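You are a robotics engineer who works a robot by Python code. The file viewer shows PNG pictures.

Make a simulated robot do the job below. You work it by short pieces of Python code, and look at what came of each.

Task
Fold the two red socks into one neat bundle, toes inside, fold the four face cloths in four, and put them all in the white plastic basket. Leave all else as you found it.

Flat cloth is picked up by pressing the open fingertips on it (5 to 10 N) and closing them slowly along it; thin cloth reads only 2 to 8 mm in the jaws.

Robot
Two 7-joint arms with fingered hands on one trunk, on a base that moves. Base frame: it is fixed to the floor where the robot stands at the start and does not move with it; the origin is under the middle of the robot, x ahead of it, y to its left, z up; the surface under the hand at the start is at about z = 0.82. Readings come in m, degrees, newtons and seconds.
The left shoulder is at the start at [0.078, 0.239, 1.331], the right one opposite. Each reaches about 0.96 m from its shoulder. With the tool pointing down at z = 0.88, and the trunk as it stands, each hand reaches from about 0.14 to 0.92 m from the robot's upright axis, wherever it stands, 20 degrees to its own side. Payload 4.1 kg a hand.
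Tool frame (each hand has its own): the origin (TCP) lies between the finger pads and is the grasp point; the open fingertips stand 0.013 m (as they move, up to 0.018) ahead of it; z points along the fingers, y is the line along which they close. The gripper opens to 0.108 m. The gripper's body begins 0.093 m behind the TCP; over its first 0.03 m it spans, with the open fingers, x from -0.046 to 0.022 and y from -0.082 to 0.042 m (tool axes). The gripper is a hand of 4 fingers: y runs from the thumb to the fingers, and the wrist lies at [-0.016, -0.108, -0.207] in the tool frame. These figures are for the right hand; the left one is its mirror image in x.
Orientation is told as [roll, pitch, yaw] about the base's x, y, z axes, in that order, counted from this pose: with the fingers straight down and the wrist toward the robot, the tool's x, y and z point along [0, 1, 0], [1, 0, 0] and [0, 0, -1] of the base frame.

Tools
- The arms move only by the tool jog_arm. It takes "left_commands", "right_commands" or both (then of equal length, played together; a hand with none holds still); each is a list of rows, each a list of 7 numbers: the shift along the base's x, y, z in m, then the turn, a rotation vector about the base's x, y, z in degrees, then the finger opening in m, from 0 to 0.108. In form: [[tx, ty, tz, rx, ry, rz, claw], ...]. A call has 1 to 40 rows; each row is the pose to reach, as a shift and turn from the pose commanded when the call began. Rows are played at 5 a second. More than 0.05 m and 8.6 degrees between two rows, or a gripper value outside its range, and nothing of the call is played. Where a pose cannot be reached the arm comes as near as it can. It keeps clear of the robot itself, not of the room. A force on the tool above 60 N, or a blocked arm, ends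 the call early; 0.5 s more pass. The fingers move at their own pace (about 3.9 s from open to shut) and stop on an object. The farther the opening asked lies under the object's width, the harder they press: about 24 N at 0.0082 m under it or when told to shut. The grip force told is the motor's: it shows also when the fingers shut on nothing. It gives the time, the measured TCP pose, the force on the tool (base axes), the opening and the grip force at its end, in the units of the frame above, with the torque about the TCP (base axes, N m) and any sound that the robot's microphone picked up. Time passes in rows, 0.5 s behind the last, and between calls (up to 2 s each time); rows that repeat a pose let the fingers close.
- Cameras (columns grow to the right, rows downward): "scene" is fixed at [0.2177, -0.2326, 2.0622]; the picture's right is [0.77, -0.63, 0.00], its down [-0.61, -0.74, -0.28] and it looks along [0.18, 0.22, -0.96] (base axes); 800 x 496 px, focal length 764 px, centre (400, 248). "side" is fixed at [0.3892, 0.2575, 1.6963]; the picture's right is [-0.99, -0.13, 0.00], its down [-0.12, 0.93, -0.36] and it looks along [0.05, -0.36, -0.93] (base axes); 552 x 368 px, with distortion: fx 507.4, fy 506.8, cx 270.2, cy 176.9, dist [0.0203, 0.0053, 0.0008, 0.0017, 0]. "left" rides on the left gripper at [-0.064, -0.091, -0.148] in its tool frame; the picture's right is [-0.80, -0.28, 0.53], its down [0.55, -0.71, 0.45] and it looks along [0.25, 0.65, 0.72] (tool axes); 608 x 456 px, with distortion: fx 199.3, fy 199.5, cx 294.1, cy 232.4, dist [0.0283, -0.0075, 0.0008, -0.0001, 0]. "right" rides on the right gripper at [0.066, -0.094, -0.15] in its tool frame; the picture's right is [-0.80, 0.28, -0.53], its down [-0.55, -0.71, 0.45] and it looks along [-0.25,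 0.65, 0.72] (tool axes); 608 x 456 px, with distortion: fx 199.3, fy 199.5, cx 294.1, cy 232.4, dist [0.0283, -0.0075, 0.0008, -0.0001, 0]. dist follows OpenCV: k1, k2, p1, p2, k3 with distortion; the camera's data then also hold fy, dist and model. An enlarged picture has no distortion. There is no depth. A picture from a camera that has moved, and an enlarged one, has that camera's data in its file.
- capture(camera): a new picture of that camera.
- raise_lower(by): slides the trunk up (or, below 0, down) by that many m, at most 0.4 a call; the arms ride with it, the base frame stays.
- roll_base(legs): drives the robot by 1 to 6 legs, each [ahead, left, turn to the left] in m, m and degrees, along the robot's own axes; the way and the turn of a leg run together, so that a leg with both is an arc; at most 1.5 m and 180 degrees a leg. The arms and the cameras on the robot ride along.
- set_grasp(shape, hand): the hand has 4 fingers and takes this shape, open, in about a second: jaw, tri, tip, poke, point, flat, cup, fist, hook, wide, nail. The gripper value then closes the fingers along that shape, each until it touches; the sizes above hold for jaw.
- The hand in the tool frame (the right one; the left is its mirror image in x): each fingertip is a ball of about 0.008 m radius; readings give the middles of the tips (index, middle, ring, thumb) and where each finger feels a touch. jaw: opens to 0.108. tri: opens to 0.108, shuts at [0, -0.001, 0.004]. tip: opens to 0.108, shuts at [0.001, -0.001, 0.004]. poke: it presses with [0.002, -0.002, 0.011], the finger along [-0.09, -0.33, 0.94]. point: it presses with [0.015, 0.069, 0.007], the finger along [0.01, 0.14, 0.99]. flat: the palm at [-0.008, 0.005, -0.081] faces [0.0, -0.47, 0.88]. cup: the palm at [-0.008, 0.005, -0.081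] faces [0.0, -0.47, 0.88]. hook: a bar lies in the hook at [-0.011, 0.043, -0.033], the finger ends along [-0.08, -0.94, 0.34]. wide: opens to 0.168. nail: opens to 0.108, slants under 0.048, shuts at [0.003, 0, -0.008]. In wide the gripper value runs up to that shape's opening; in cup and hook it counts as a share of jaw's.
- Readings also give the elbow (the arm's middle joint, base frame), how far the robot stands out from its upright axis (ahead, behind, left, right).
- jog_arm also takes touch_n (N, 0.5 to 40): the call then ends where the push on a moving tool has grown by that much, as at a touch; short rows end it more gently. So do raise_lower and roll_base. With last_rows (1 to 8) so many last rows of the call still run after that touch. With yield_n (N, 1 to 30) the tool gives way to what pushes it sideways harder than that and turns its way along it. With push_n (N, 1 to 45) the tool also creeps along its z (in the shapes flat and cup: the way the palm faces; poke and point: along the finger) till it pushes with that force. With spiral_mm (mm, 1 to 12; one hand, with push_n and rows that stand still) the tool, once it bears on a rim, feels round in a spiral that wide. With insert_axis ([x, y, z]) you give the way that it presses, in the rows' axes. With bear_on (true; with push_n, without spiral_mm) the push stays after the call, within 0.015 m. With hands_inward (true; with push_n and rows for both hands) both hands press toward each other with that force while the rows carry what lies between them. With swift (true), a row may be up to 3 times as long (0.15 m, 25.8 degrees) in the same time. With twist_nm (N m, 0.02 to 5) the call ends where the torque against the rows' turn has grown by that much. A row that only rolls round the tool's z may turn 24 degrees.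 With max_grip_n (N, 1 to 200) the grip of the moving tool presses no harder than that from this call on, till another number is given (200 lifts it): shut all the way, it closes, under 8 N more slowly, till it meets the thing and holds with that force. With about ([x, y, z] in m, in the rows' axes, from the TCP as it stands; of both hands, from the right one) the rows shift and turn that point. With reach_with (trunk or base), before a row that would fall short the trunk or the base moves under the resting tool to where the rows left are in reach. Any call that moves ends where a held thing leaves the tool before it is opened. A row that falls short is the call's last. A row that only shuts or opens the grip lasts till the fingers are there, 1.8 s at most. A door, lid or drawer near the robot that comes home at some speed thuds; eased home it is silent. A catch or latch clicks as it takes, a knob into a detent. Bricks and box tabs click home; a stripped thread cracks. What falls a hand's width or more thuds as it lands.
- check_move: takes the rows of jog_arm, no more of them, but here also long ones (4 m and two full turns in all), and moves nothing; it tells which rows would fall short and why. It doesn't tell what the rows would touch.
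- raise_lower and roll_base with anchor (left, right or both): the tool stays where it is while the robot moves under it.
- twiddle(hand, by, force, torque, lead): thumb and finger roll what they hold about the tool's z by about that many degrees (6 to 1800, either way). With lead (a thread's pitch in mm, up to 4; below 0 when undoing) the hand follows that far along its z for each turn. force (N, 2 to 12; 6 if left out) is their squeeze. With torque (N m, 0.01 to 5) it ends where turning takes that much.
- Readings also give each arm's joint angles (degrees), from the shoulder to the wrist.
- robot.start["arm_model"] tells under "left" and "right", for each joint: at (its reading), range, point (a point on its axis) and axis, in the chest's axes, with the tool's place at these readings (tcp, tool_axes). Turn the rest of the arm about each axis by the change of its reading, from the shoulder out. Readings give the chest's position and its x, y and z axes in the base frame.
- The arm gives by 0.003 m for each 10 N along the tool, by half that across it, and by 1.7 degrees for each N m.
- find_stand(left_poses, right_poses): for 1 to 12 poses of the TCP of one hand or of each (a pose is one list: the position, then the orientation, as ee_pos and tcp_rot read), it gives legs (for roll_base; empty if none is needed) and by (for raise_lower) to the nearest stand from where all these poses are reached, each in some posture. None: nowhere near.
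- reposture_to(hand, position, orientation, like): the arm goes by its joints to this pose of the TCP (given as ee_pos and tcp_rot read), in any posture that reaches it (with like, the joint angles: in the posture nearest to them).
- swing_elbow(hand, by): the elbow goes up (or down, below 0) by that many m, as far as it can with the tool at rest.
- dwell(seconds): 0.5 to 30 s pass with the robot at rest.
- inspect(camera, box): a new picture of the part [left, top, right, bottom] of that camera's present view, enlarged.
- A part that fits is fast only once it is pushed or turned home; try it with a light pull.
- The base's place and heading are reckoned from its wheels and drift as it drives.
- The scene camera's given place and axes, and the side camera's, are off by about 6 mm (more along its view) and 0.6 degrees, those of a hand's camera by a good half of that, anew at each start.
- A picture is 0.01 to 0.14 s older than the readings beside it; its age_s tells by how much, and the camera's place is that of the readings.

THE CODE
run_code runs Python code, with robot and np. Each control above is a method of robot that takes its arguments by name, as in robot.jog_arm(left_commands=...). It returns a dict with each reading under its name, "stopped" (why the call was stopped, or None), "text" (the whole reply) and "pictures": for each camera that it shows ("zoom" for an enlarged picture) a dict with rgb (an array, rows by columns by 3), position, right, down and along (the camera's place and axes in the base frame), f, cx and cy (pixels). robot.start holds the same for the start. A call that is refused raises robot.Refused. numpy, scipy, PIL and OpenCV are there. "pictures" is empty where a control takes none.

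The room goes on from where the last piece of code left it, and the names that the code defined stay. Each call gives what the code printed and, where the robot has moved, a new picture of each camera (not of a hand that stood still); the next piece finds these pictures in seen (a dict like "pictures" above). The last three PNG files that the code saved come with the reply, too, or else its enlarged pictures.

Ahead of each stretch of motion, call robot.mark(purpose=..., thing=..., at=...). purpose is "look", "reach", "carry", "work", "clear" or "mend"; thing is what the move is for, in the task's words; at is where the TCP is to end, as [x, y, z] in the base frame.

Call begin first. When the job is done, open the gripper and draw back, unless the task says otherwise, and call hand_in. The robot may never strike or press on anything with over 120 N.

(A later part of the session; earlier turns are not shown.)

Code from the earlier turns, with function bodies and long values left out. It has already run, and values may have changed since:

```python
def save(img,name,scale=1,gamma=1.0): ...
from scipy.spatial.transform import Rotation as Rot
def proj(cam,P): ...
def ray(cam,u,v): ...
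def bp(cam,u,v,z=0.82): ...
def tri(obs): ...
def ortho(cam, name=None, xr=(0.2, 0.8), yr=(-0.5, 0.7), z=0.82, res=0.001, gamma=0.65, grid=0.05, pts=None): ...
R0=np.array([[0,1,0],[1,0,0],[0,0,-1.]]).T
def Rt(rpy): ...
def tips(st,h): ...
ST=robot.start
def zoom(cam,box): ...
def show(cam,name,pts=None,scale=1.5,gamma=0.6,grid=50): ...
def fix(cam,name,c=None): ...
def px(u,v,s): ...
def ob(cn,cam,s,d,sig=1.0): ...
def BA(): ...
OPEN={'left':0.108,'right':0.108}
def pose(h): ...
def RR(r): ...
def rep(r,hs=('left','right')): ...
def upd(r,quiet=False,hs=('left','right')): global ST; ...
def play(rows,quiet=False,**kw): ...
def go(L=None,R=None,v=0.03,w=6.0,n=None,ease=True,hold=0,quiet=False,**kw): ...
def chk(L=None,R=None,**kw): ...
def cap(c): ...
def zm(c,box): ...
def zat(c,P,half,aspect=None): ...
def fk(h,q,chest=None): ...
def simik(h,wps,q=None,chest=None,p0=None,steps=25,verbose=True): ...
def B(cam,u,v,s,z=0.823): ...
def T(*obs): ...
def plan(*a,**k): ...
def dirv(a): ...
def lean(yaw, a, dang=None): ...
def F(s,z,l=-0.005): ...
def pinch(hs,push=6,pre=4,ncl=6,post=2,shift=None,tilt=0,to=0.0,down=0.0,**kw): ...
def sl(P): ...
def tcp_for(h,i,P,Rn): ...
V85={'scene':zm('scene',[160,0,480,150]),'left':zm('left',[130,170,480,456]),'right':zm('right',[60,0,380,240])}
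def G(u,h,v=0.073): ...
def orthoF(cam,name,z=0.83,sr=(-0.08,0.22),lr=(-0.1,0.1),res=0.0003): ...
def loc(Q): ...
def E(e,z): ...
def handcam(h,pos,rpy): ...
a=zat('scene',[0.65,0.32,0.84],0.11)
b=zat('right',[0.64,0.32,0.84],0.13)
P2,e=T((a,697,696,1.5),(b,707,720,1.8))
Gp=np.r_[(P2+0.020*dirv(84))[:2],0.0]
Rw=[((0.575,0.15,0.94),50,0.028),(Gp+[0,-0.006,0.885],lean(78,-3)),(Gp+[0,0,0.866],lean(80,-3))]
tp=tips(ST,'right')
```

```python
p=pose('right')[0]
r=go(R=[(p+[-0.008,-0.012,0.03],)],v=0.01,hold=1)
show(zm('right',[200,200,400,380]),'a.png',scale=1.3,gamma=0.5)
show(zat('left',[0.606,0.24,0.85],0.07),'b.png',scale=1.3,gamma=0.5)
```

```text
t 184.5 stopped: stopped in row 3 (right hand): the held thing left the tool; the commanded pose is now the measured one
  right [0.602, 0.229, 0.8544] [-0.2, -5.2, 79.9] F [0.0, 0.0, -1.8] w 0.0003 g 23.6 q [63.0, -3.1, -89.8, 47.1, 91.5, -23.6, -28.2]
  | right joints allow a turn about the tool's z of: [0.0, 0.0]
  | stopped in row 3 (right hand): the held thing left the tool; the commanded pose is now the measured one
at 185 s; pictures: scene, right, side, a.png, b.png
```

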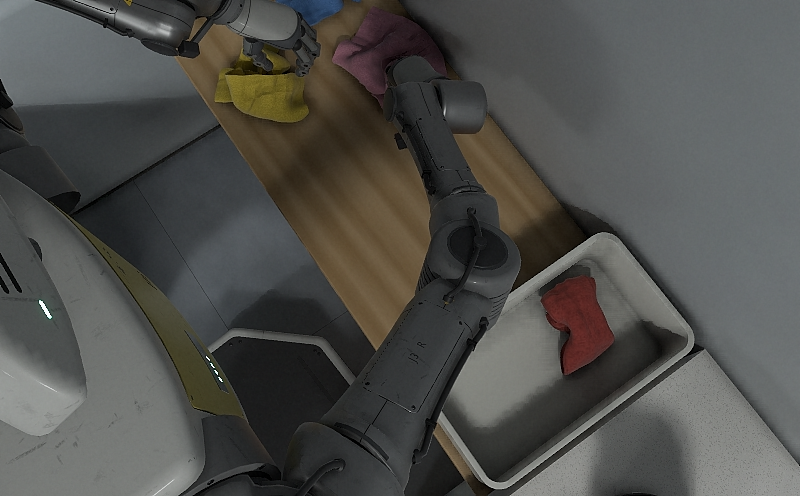

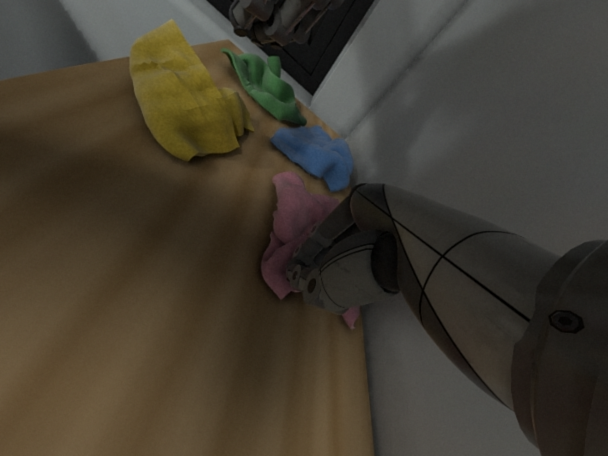

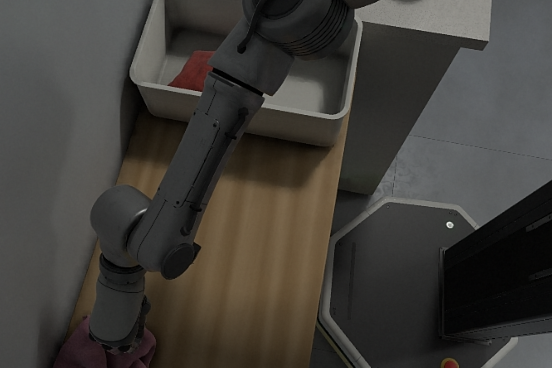

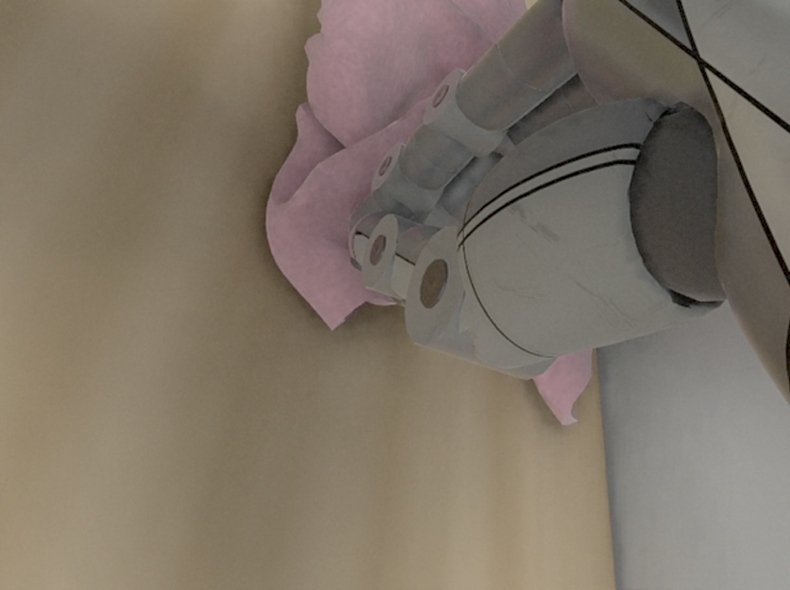

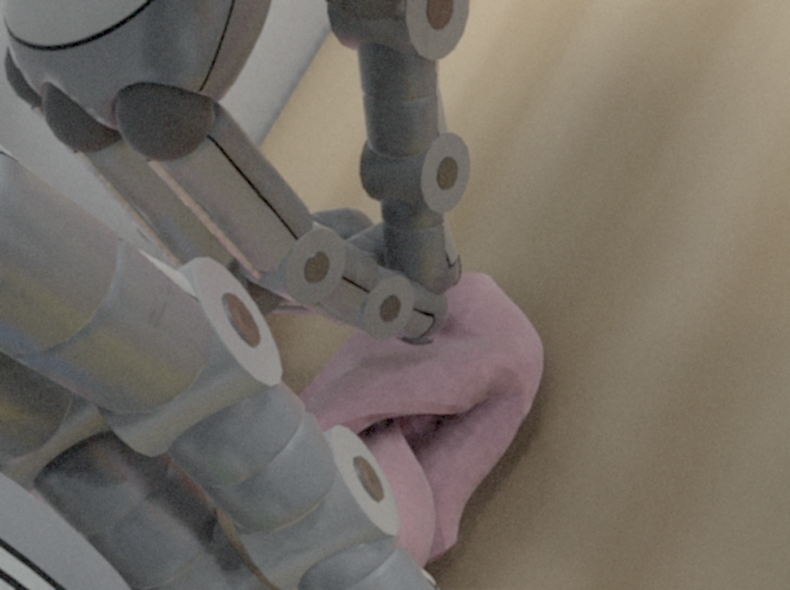

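```python
a=zm('right',[200,200,400,380]); b=zat('left',[0.606,0.24,0.85],0.07)
Q,e=T((a,333,328,1.3),(b,478,274,1.3)); print(Q,e)
print(T((a,266,218,1.3),(b,543,350,1.3)),T((a,300,104,1.3),(b,455,548,1.3)))
def tilt(yaw,back=0,side=0):
    # back>0: top leans toward the fingers ; side>0: top leans toward tool +x
    return RR(yaw)*Rot.from_euler('y',back,degrees=True)*Rot.from_euler('x',-side,degrees=True)
for yaw,bk,sd_ in [(70,-12,5),(70,-12,0),(80,-12,8)]:
    print(yaw,bk,sd_); chk(R=[((0.595,0.222,0.86),tilt(yaw,bk,sd_)),((0.595,0.222,0.828),tilt(yaw,bk,sd_))])
```

```text
[0.6052 0.2198 0.8272] 2.5
(array([0.5736, 0.2401, 0.8331]), np.float64(4.0)) (array([0.5774, 0.2898, 0.8274]), np.float64(6.8))
70 -12 5
5 rows
every row is in reach
right fingertips at the last pose, as now bent (base frame): [[0.598, 0.234, 0.825], [0.604, 0.219, 0.828], [0.621, 0.216, 0.83], [0.593, 0.226, 0.829]]
70 -12 0
5 rows
every row is in reach
right fingertips at the last pose, as now bent (base frame): [[0.598, 0.234, 0.825], [0.604, 0.219, 0.827], [0.621, 0.216, 0.827], [0.593, 0.226, 0.829]]
80 -12 8
5 rows
every row is in reach
right fingertips at the last pose, as now bent (base frame): [[0.597, 0.234, 0.825], [0.605, 0.221, 0.828], [0.622, 0.22, 0.831], [0.592, 0.226, 0.829]]
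at 185 s; pictures: scene, side, 355_zoom.png, 357_zoom.png
```

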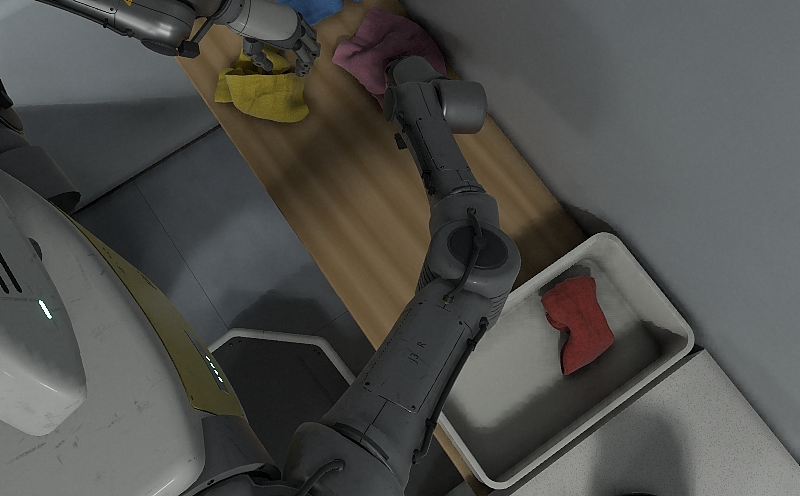

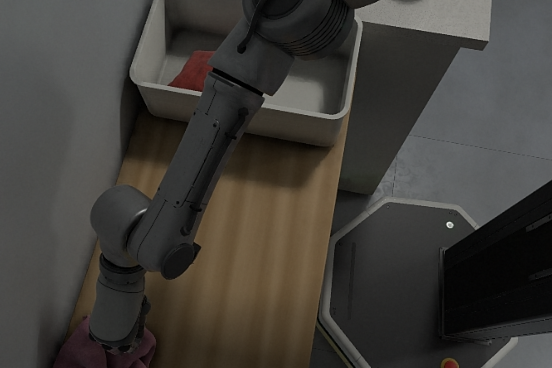

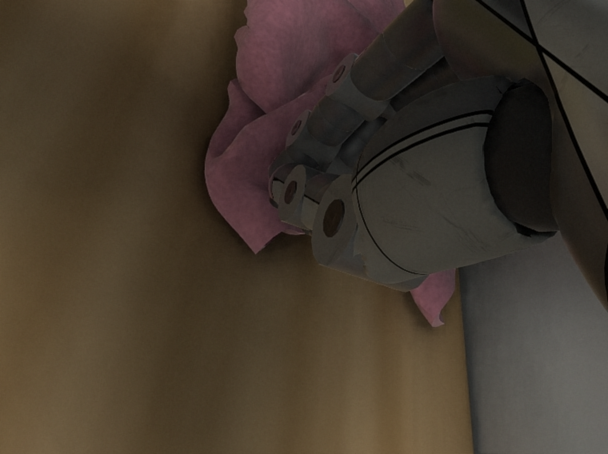

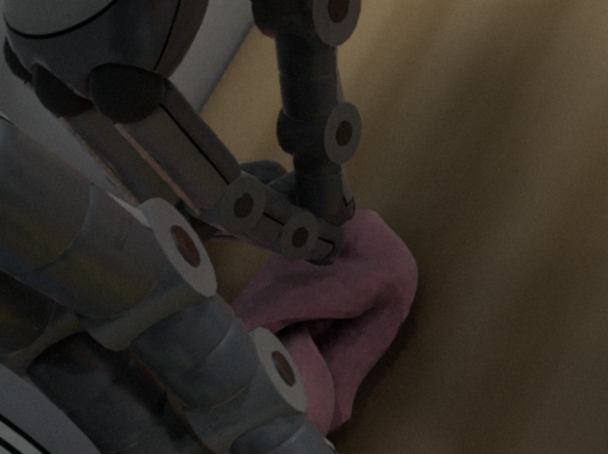

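```python
def tcp_thumb(h,P,Rn,o):
    sx=-1 if h=='right' else 1
    return np.array(P)-(Rn.as_matrix()@R0)@np.array([sx*0.002,-(o/2+0.008),0.0027])
robot.mark(purpose="mend",thing="corner of the pink face cloth",at=[0.607,0.24,0.836])
Rn=tilt(78,-12,4)
Pt=np.array([0.604,0.216,0.8265])
r=go(R=[(tcp_thumb('right',Pt+[0,0,0.028],Rn,0.028),Rn,0.028)],n=3,hold=1,quiet=True)
r=go(R=[(tcp_thumb('right',Pt,Rn,0.028),Rn,0.028)],v=0.009); print(tips(ST,'right'))
show(zat('left',[0.606,0.24,0.84],0.05),'c.png',scale=1.2,gamma=0.5)
show(zm('right',[220,220,380,340]),'a.png',scale=1.3,gamma=0.5)
```

```text
t 187.2 stopped: None
  right [0.6065, 0.2381, 0.8397] [-3.9, -12.9, 78.0] F [0.3, 0.1, 13.7] w 0.0269 g 0.1 q [59.5, -3.5, -90.7, 45.8, 91.8, -12.9, -31.8]
  | right joints allow a turn about the tool's z of: [0.0, 0.0]
[[0.6024 0.2617 0.8402]
 [0.6204 0.2584 0.8413]
 [0.6369 0.2529 0.8463]
 [0.6028 0.2176 0.8319]]
at 187 s; pictures: scene, right, side, c.png, a.png
```

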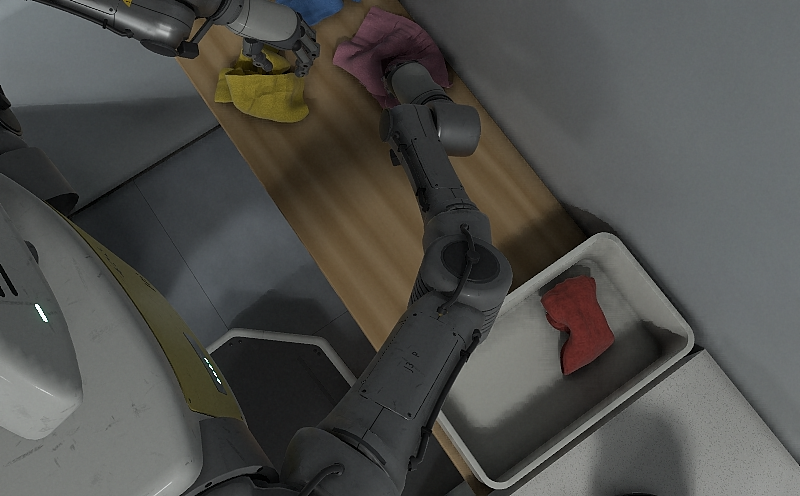

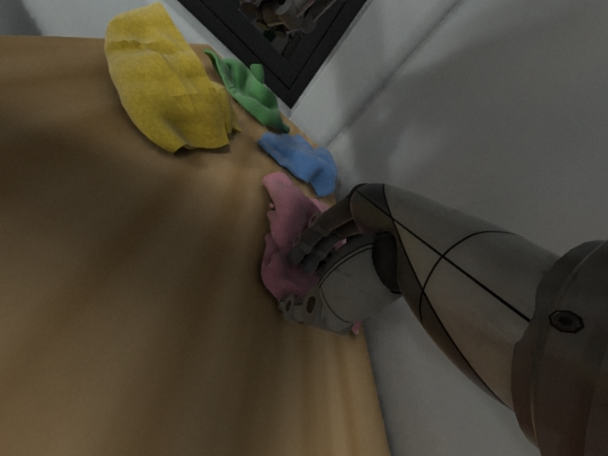

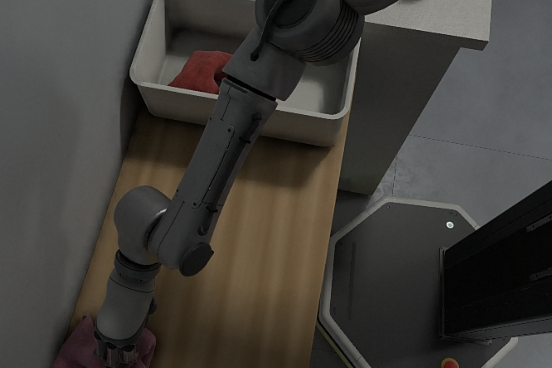

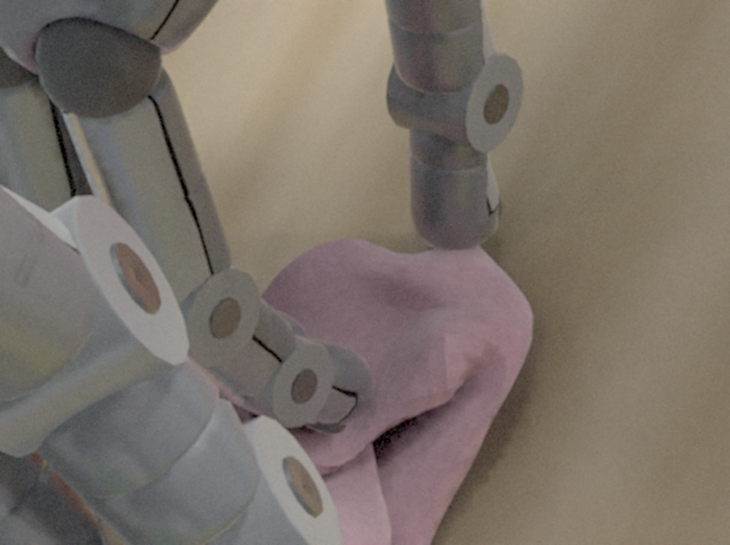

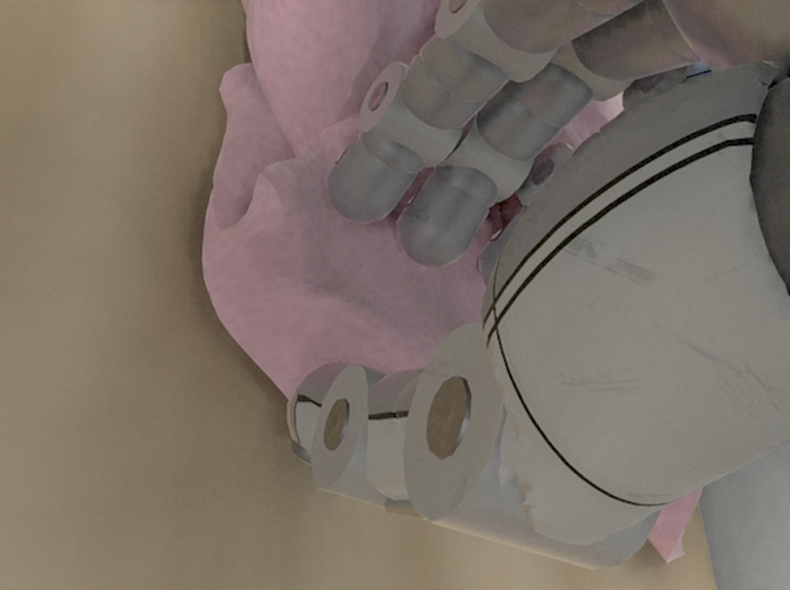

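```python
y=dirv(78); ax=np.cross([0,0,1],y)
rows=[np.r_[0,0,0,-4*ax,0.028]]*2+[np.r_[0.006*s*y,-4*ax,0.028*(1-s)] for s in np.linspace(0,1,7)[1:]]
rows+= [rows[-1]]*3
r=play({'right':np.array(rows)},push_n=10)
print(ST['right_fingertips'],tips(ST,'right')[:,2])
show(zm('right',[220,220,380,340]),'a.png',scale=1.3,gamma=0.5)
show(zat('left',[0.606,0.24,0.84],0.05),'b.png',scale=1.3,gamma=0.5)
```

```text
t 189.9 stopped: None
  right [0.6073, 0.2424, 0.8404] [-4.0, -16.4, 78.0] F [0.7, 0.6, 9.4] w 0.0105 g 24.9 q [56.7, -3.6, -83.8, 44.8, 96.2, -13.8, -43.3]
  | left_mean force: [0.39, -0.37, 0.9]
  | right_mean force: [-0.68, -0.86, 10.57]
  | right joints allow a turn about the tool's z of: [0.0, 0.0]
[[0.0086, 0.014, 0.0043], [-0.0103, 0.0137, 0.0051], [-0.0276, 0.0088, -0.0004], [0.0019, -0.0026, -0.0014]] [0.8397 0.8401 0.8451 0.8409]
at 190 s; pictures: scene, right, side, a.png, b.png
```

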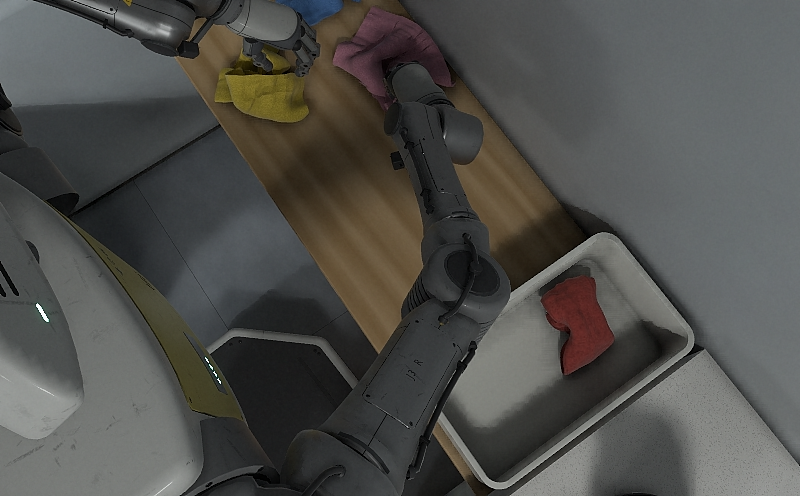

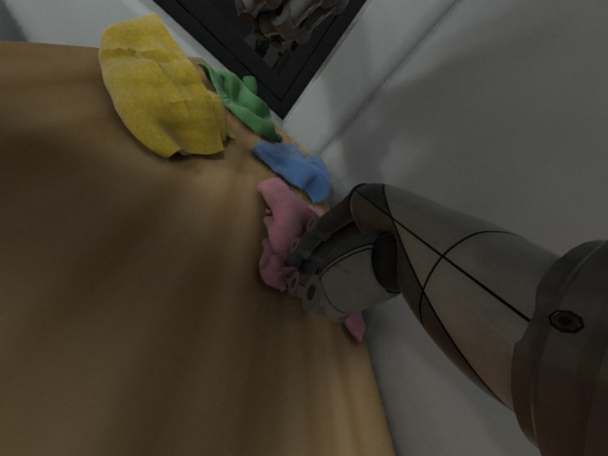

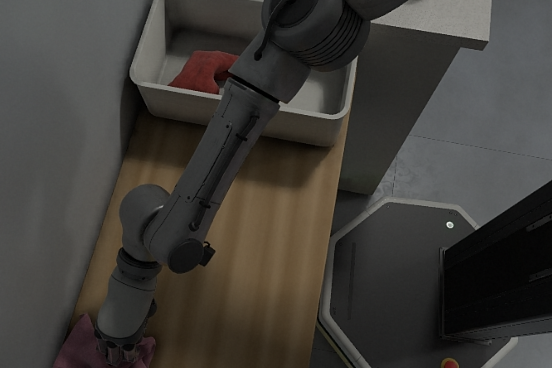

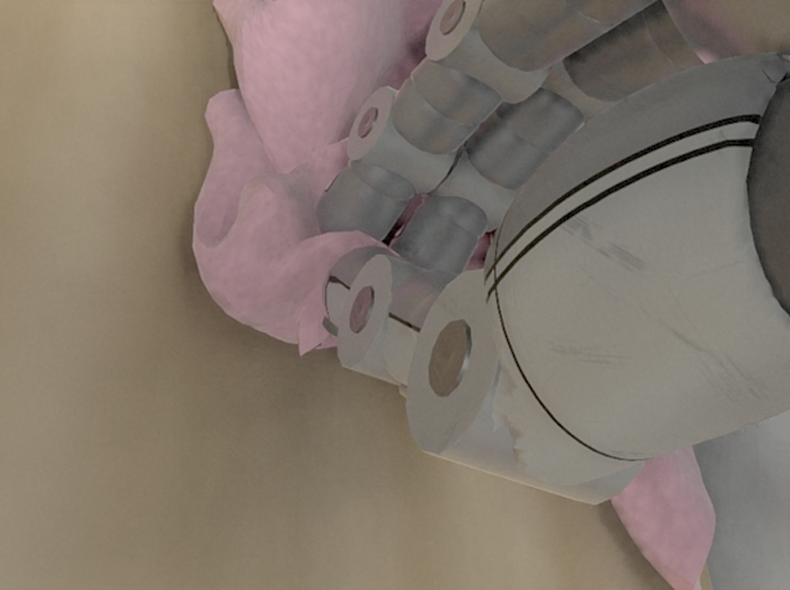

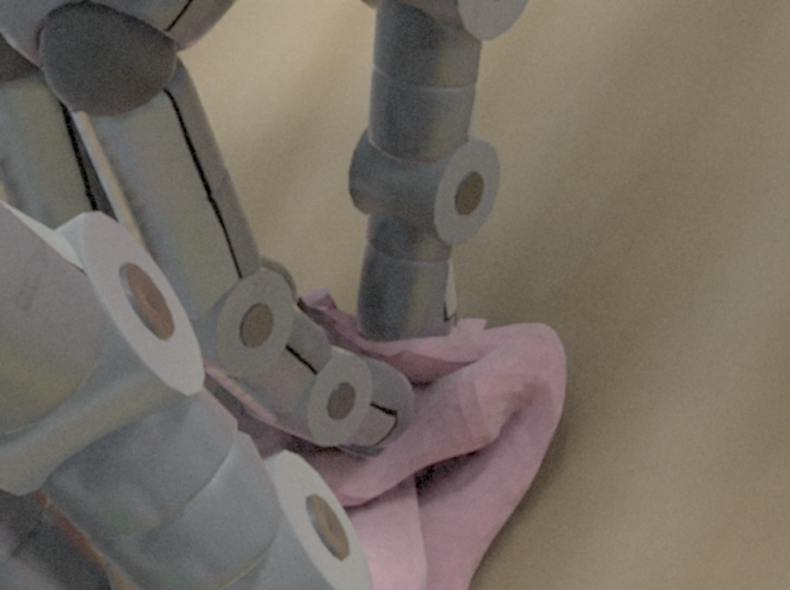

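```python
robot.mark(purpose="work",thing="spread the pink face cloth",at=[0.50,0.05,1.05])
p=pose('right')[0]
Rw=[(p+[-0.006,-0.008,0.035],tilt(76,-16,4)),((0.565,0.185,0.96),tilt(64,-18,2)),((0.52,0.09,1.05),tilt(50,-20,0))]
chk(R=Rw,v=0.016)
r=go(R=Rw,v=0.016)
a=zat('scene',[0.57,0.2,0.9],0.19); b=zat('side',[0.55,0.17,0.92],0.17); c=zat('left',[0.55,0.2,0.88],0.16)
show(a,'a.png',scale=1.4,gamma=0.55); show(b,'b.png',scale=1.8,gamma=0.55); show(c,'c.png',scale=1.5,gamma=0.55)
```

```text
19 rows
every row is in reach
right fingertips at the last pose, as now bent (base frame): [[0.522, 0.108, 1.046], [0.537, 0.096, 1.045], [0.546, 0.08, 1.048], [0.516, 0.09, 1.045]]
t 195.0 stopped: None
  right [0.5194, 0.0907, 1.0454] [-0.1, -19.7, 50.0] F [-1.9, 1.7, -1.3] w 0.0101 g 23.7 q [26.4, 20.7, -57.8, 117.7, 9.9, -57.8, 28.7]
  | right joints allow a turn about the tool's z of: [50.0, -310.0]
at 195 s; pictures: scene, right, side, a.png, b.png, c.png
```

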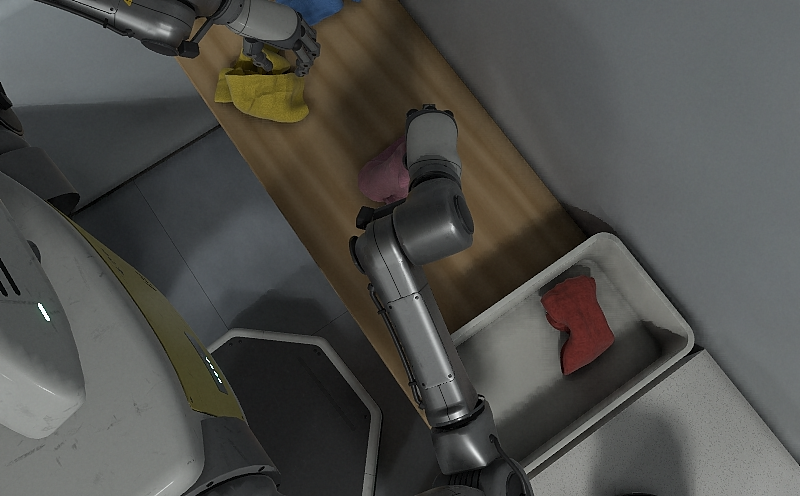

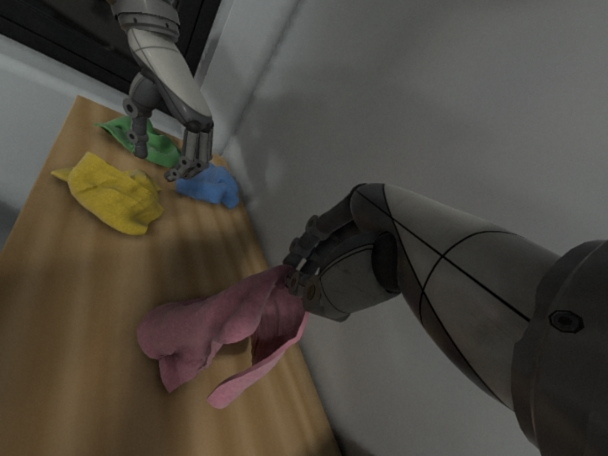

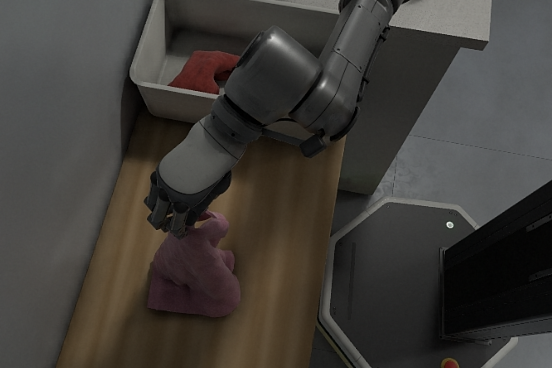

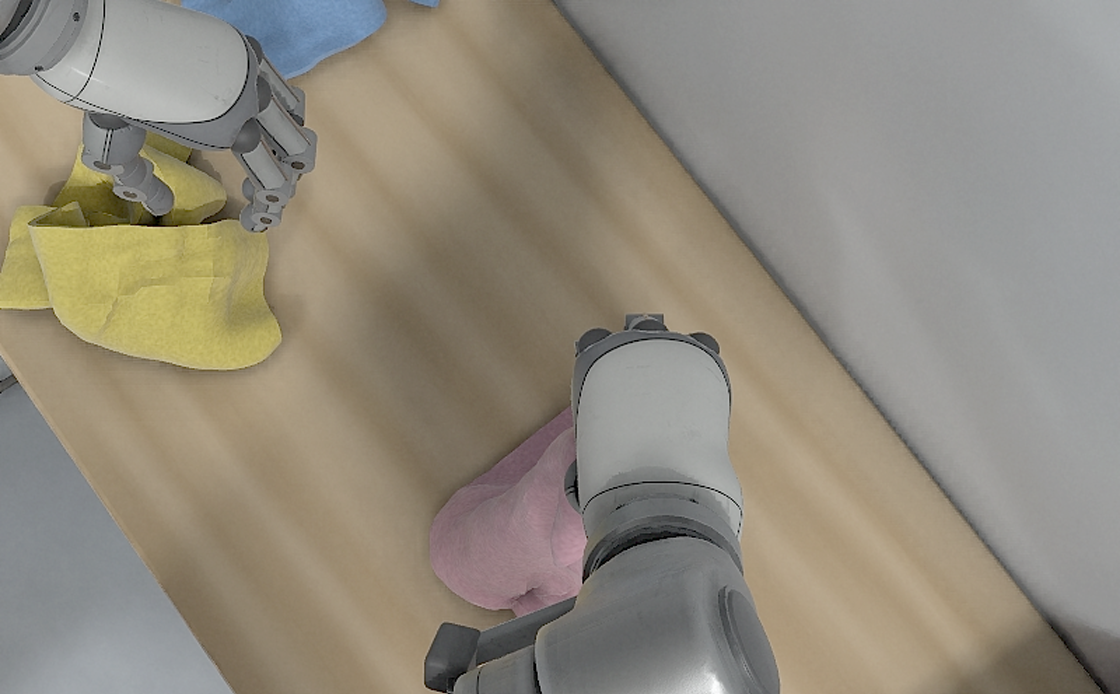

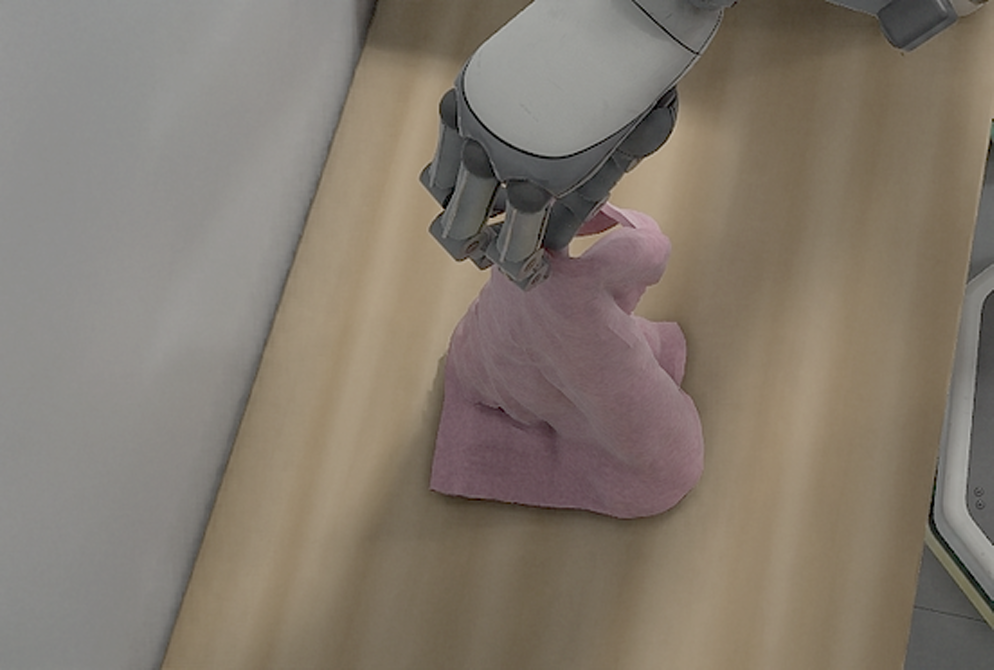

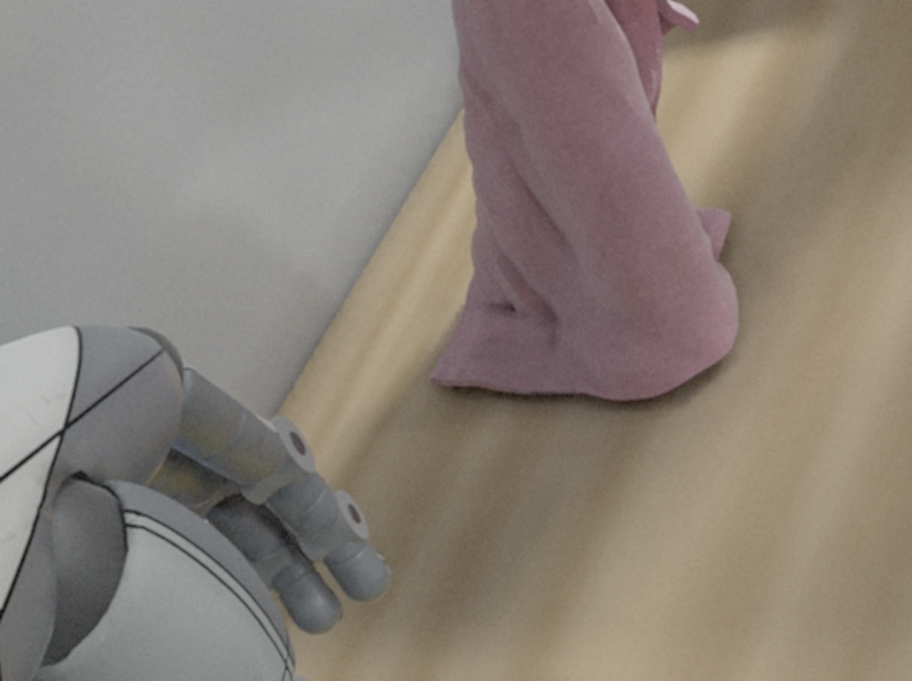

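```python
import inspect as _i
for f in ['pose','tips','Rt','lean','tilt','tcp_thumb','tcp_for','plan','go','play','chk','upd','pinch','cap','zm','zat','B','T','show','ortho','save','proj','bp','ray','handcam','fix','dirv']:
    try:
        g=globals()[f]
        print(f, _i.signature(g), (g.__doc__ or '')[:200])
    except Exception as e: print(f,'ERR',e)
print(pose('left'),pose('right'),OPEN)
s=cap('scene'); d=cap('side'); l=cap('left'); r=cap('right')
show(s,'a.png',[],2); show(d,'b.png',[],2); show(l,'c.png',[],2)
```

```text
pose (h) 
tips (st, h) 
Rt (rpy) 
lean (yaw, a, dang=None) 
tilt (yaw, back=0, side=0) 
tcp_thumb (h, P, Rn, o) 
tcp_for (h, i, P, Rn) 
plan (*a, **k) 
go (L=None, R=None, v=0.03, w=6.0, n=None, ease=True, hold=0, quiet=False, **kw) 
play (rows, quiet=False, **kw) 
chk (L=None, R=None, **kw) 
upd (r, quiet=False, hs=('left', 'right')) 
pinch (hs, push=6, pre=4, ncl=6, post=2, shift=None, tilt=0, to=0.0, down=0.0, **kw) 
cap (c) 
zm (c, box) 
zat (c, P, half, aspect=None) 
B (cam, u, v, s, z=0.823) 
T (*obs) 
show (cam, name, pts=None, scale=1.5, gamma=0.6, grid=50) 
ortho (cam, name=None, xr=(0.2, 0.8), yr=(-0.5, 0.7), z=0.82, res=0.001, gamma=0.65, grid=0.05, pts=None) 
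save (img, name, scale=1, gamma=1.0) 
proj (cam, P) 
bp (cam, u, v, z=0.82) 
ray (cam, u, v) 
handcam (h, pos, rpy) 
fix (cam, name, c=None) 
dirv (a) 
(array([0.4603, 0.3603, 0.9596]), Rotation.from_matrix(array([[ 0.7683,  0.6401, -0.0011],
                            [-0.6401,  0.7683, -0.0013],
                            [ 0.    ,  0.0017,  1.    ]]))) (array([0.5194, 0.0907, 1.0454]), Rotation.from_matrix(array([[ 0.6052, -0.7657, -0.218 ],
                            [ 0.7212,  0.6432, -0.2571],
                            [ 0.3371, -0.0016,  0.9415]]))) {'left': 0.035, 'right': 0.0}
at 195 s; pictures: a.png, b.png, c.png
```

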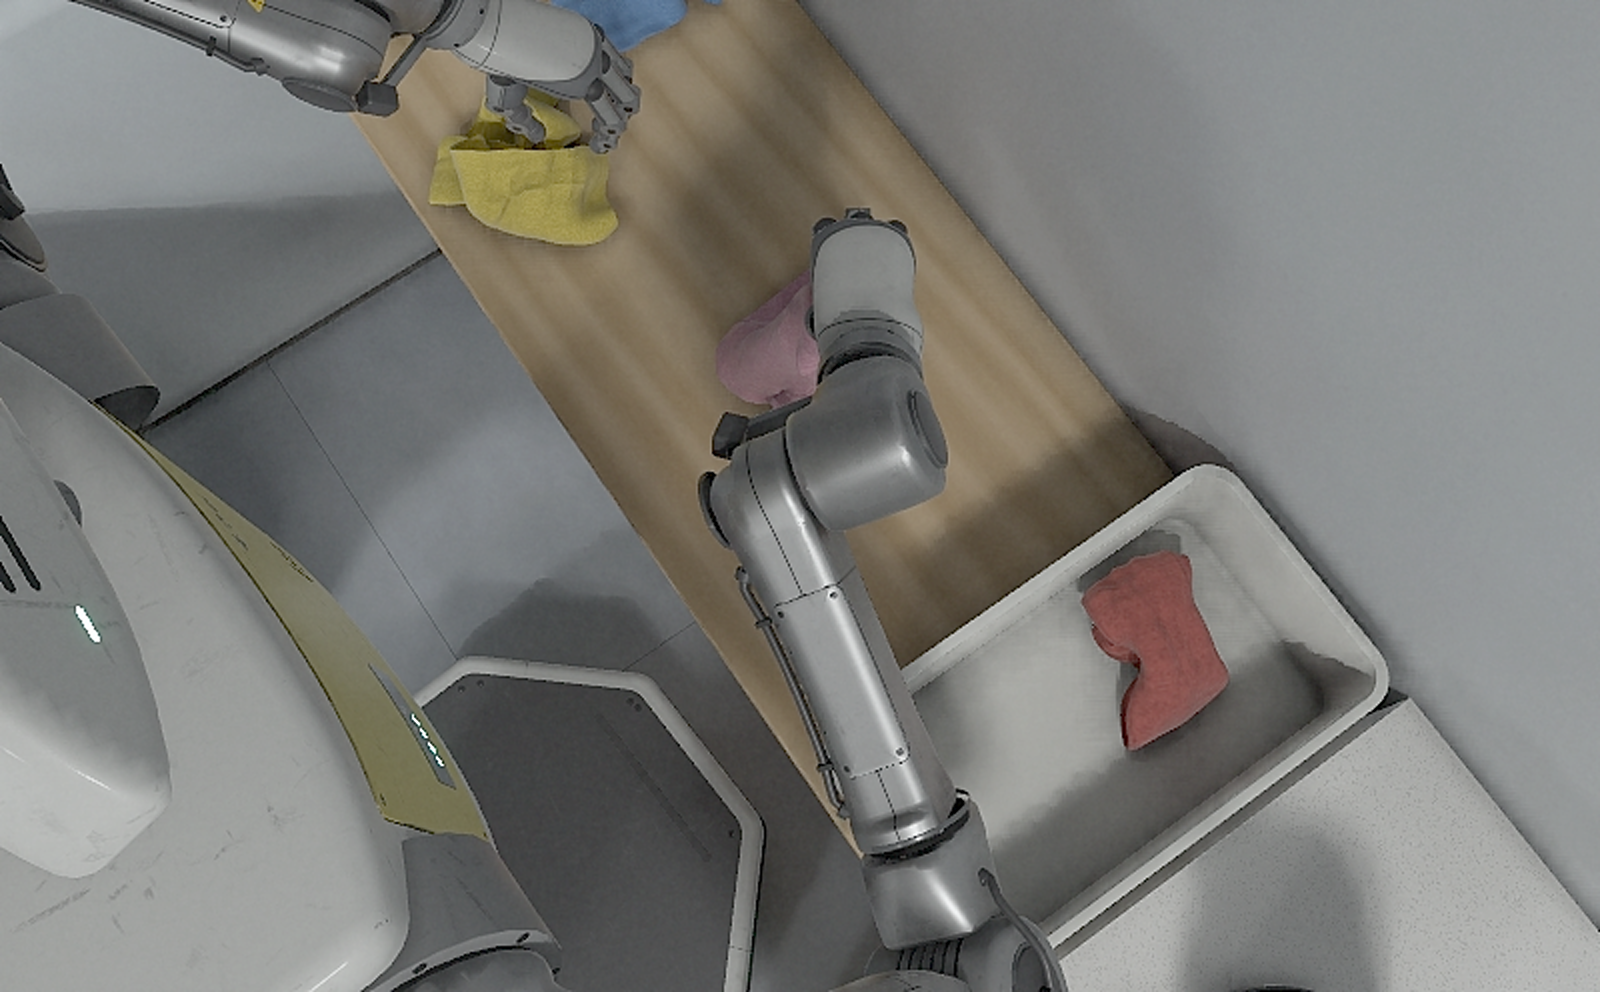

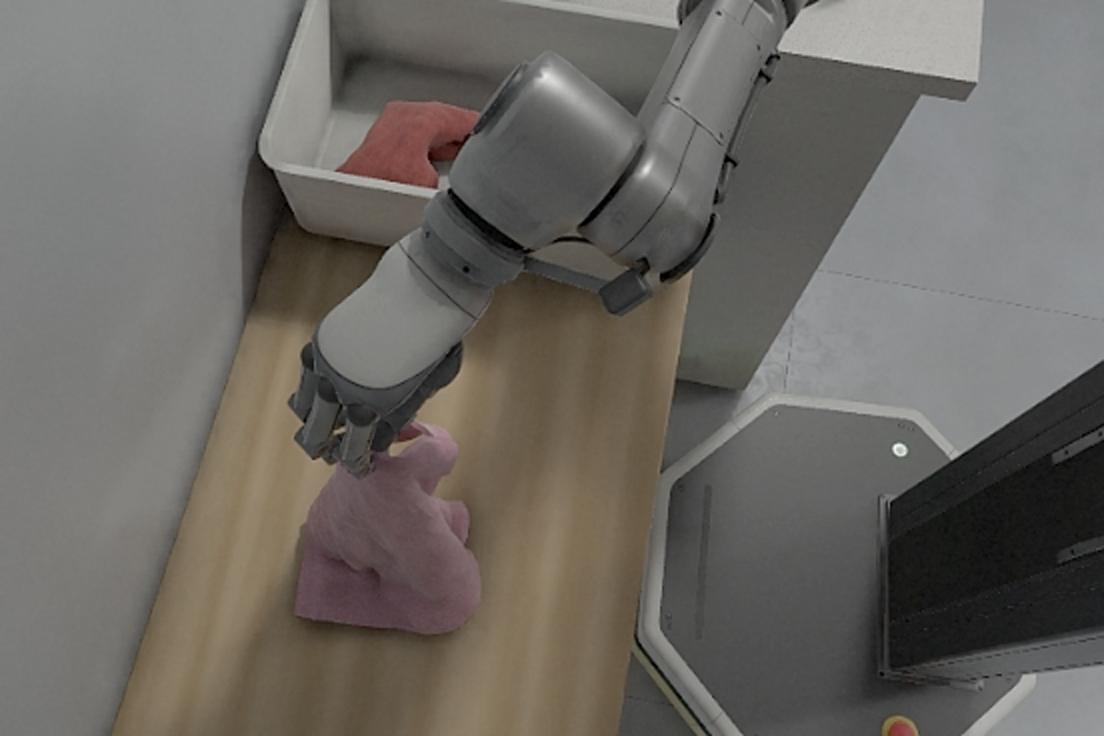

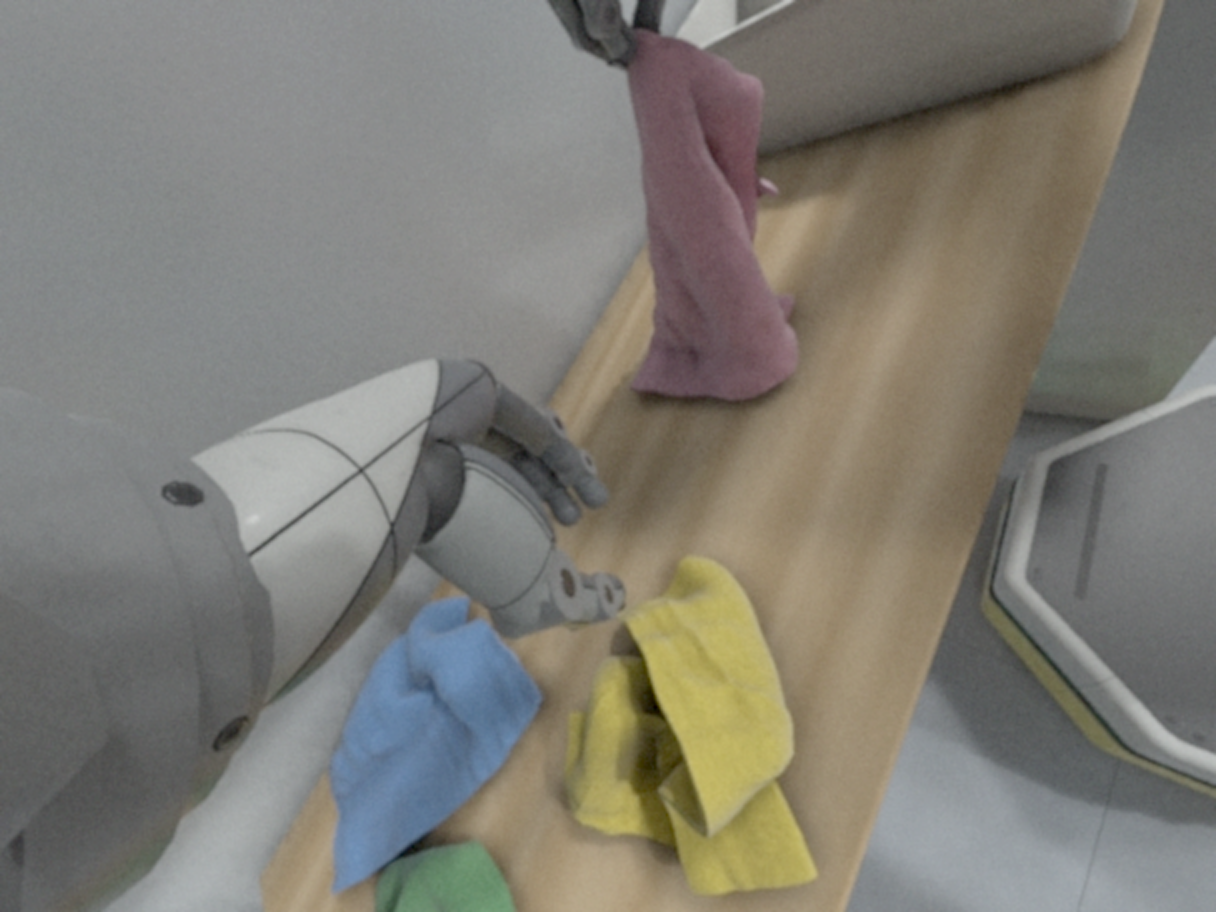

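```python
a=zat('right',np.array([0.51,0.1,0.9]),0.15)
b=zat('side',np.array([0.51,0.1,0.88]),0.13)
c=zat('left',np.array([0.51,0.1,0.92]),0.16)
for k,n in ((a,'a'),(b,'b'),(c,'c')):
    print(k['rgb'].shape); show(k,n+'.png',[],1.5)
```

```text
(454, 608, 3)
(372, 552, 3)
(454, 608, 3)
at 195 s; pictures: a.png, b.png, c.png
```

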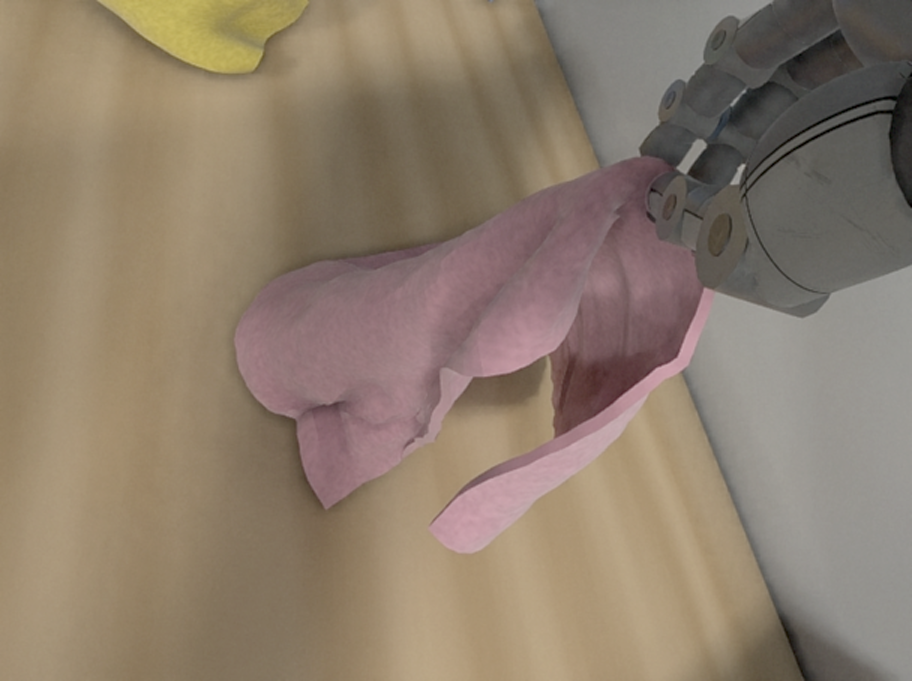

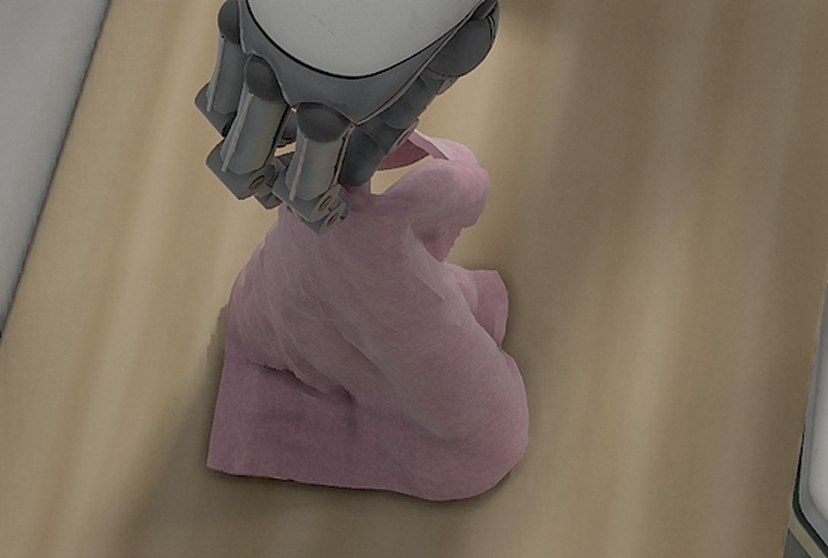

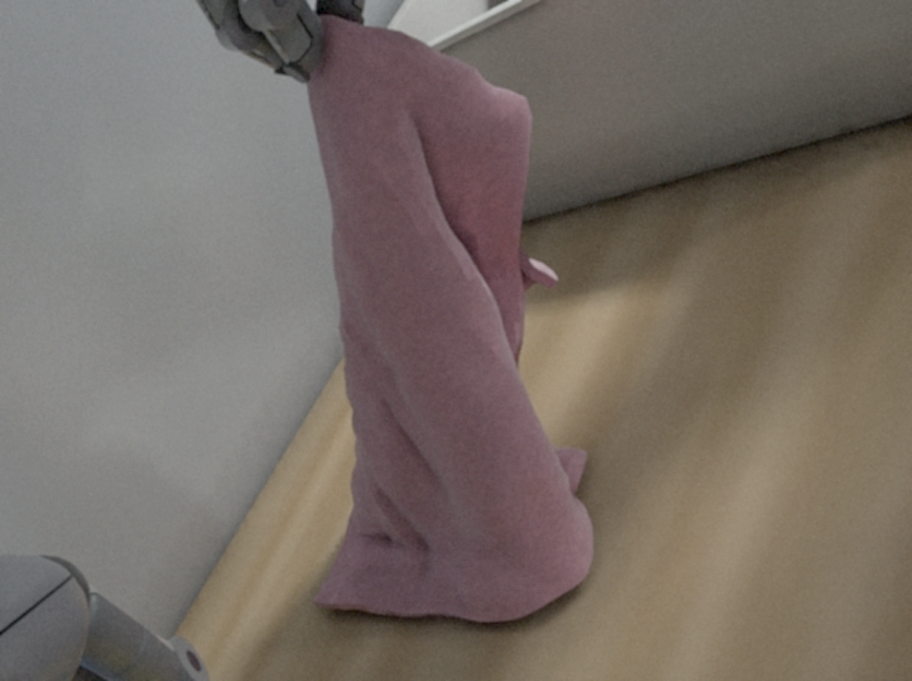

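```python
P4=T((a,327,508,1.5),(b,497,270,1.5),(c,585,451,1.5)); print('P4',P4)
P3=T((b,207,465,1.5),(c,313,601,1.5)); print('P3',P3)
P1=T((a,430,527,1.5),(c,558,280,1.5)); print('P1',P1)
for nm,(cam,u,v) in dict(P4a=(a,327,508),e1=(a,298,420),e2=(a,410,452),inner=(a,340,402),bulge=(a,237,340)).items(): print(nm,B(cam,u,v,1.5,0.824))
print(ST['right_fingertips'], ST['left_fingertips'])
print(tips(ST,'right'))
print(ST['left_joints'] if 'left_joints' in ST else [k for k in ST])
```

```text
P4 (array([0.4787, 0.0788, 0.8245]), np.float64(4.0))
P3 (array([0.6005, 0.1912, 0.831 ]), np.float64(0.3))
P1 (array([0.4869, 0.0494, 0.9025]), np.float64(1.7))
P4a [0.4812 0.0793 0.824 ]
e1 [0.4742 0.118  0.824 ]
e2 [0.5187 0.0875 0.824 ]
inner [0.492 0.12  0.824]
bulge [0.4537 0.1609 0.824 ]
[[0.0086, 0.014, 0.0043], [-0.0103, 0.0137, 0.0051], [-0.0269, 0.0084, 0.0014], [0.0019, -0.0026, -0.0014]] [[-0.0078, 0.0244, 0.0036], [0.0092, 0.0246, 0.0036], [0.0264, 0.0256, 0.0011], [0.0017, -0.0262, 0.0028]]
[[0.5222 0.1074 1.0461]
 [0.5367 0.0953 1.0452]
 [0.5454 0.0798 1.047 ]
 [0.5161 0.0897 1.0458]]
['stopped', 'text', 't', 'left_ee_pos', 'left_tcp_rot', 'left_force', 'left_ft_torque', 'left_width', 'left_finger_force', 'left_shape', 'left_fingertips', 'left_joint angles', 'left_elbow', 'right_ee_pos', 'right_tcp_rot', 'right_force', 'right_ft_torque', 'right_width', 'right_finger_force', 'right_shape', 'right_fingertips', 'right_joint angles', 'right_elbow', 'trunk travel left (down, up)', 'robot x, y, heading', 'stands out', 'chest position', 'chest axes', 'pictures', 'arm_model', "left joints allow a turn about the tool's z of", "right joints allow a turn about the tool's z of", 'left_mean force', 'right_mean force', 'stopped in row 5 (left hand)', 'right hand out of reach, approached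 as far as the arm can', 'stopped in row 3 (right hand)']
at 195 s; pictures: none, as the robot has not moved
```

```python
a=zat('right',np.array([0.505,0.085,1.01]),0.06)
b=zat('side',np.array([0.50,0.08,1.0]),0.06)
c=zat('left',np.array([0.50,0.09,1.0]),0.08)
for k,n in ((a,'a'),(b,'b'),(c,'c')):
    print(k['rgb'].shape); show(k,n+'.png',[],1.8)
```

```text
(454, 608, 3)
(372, 552, 3)
(454, 608, 3)
at 195 s; pictures: a.png, b.png, c.png
```

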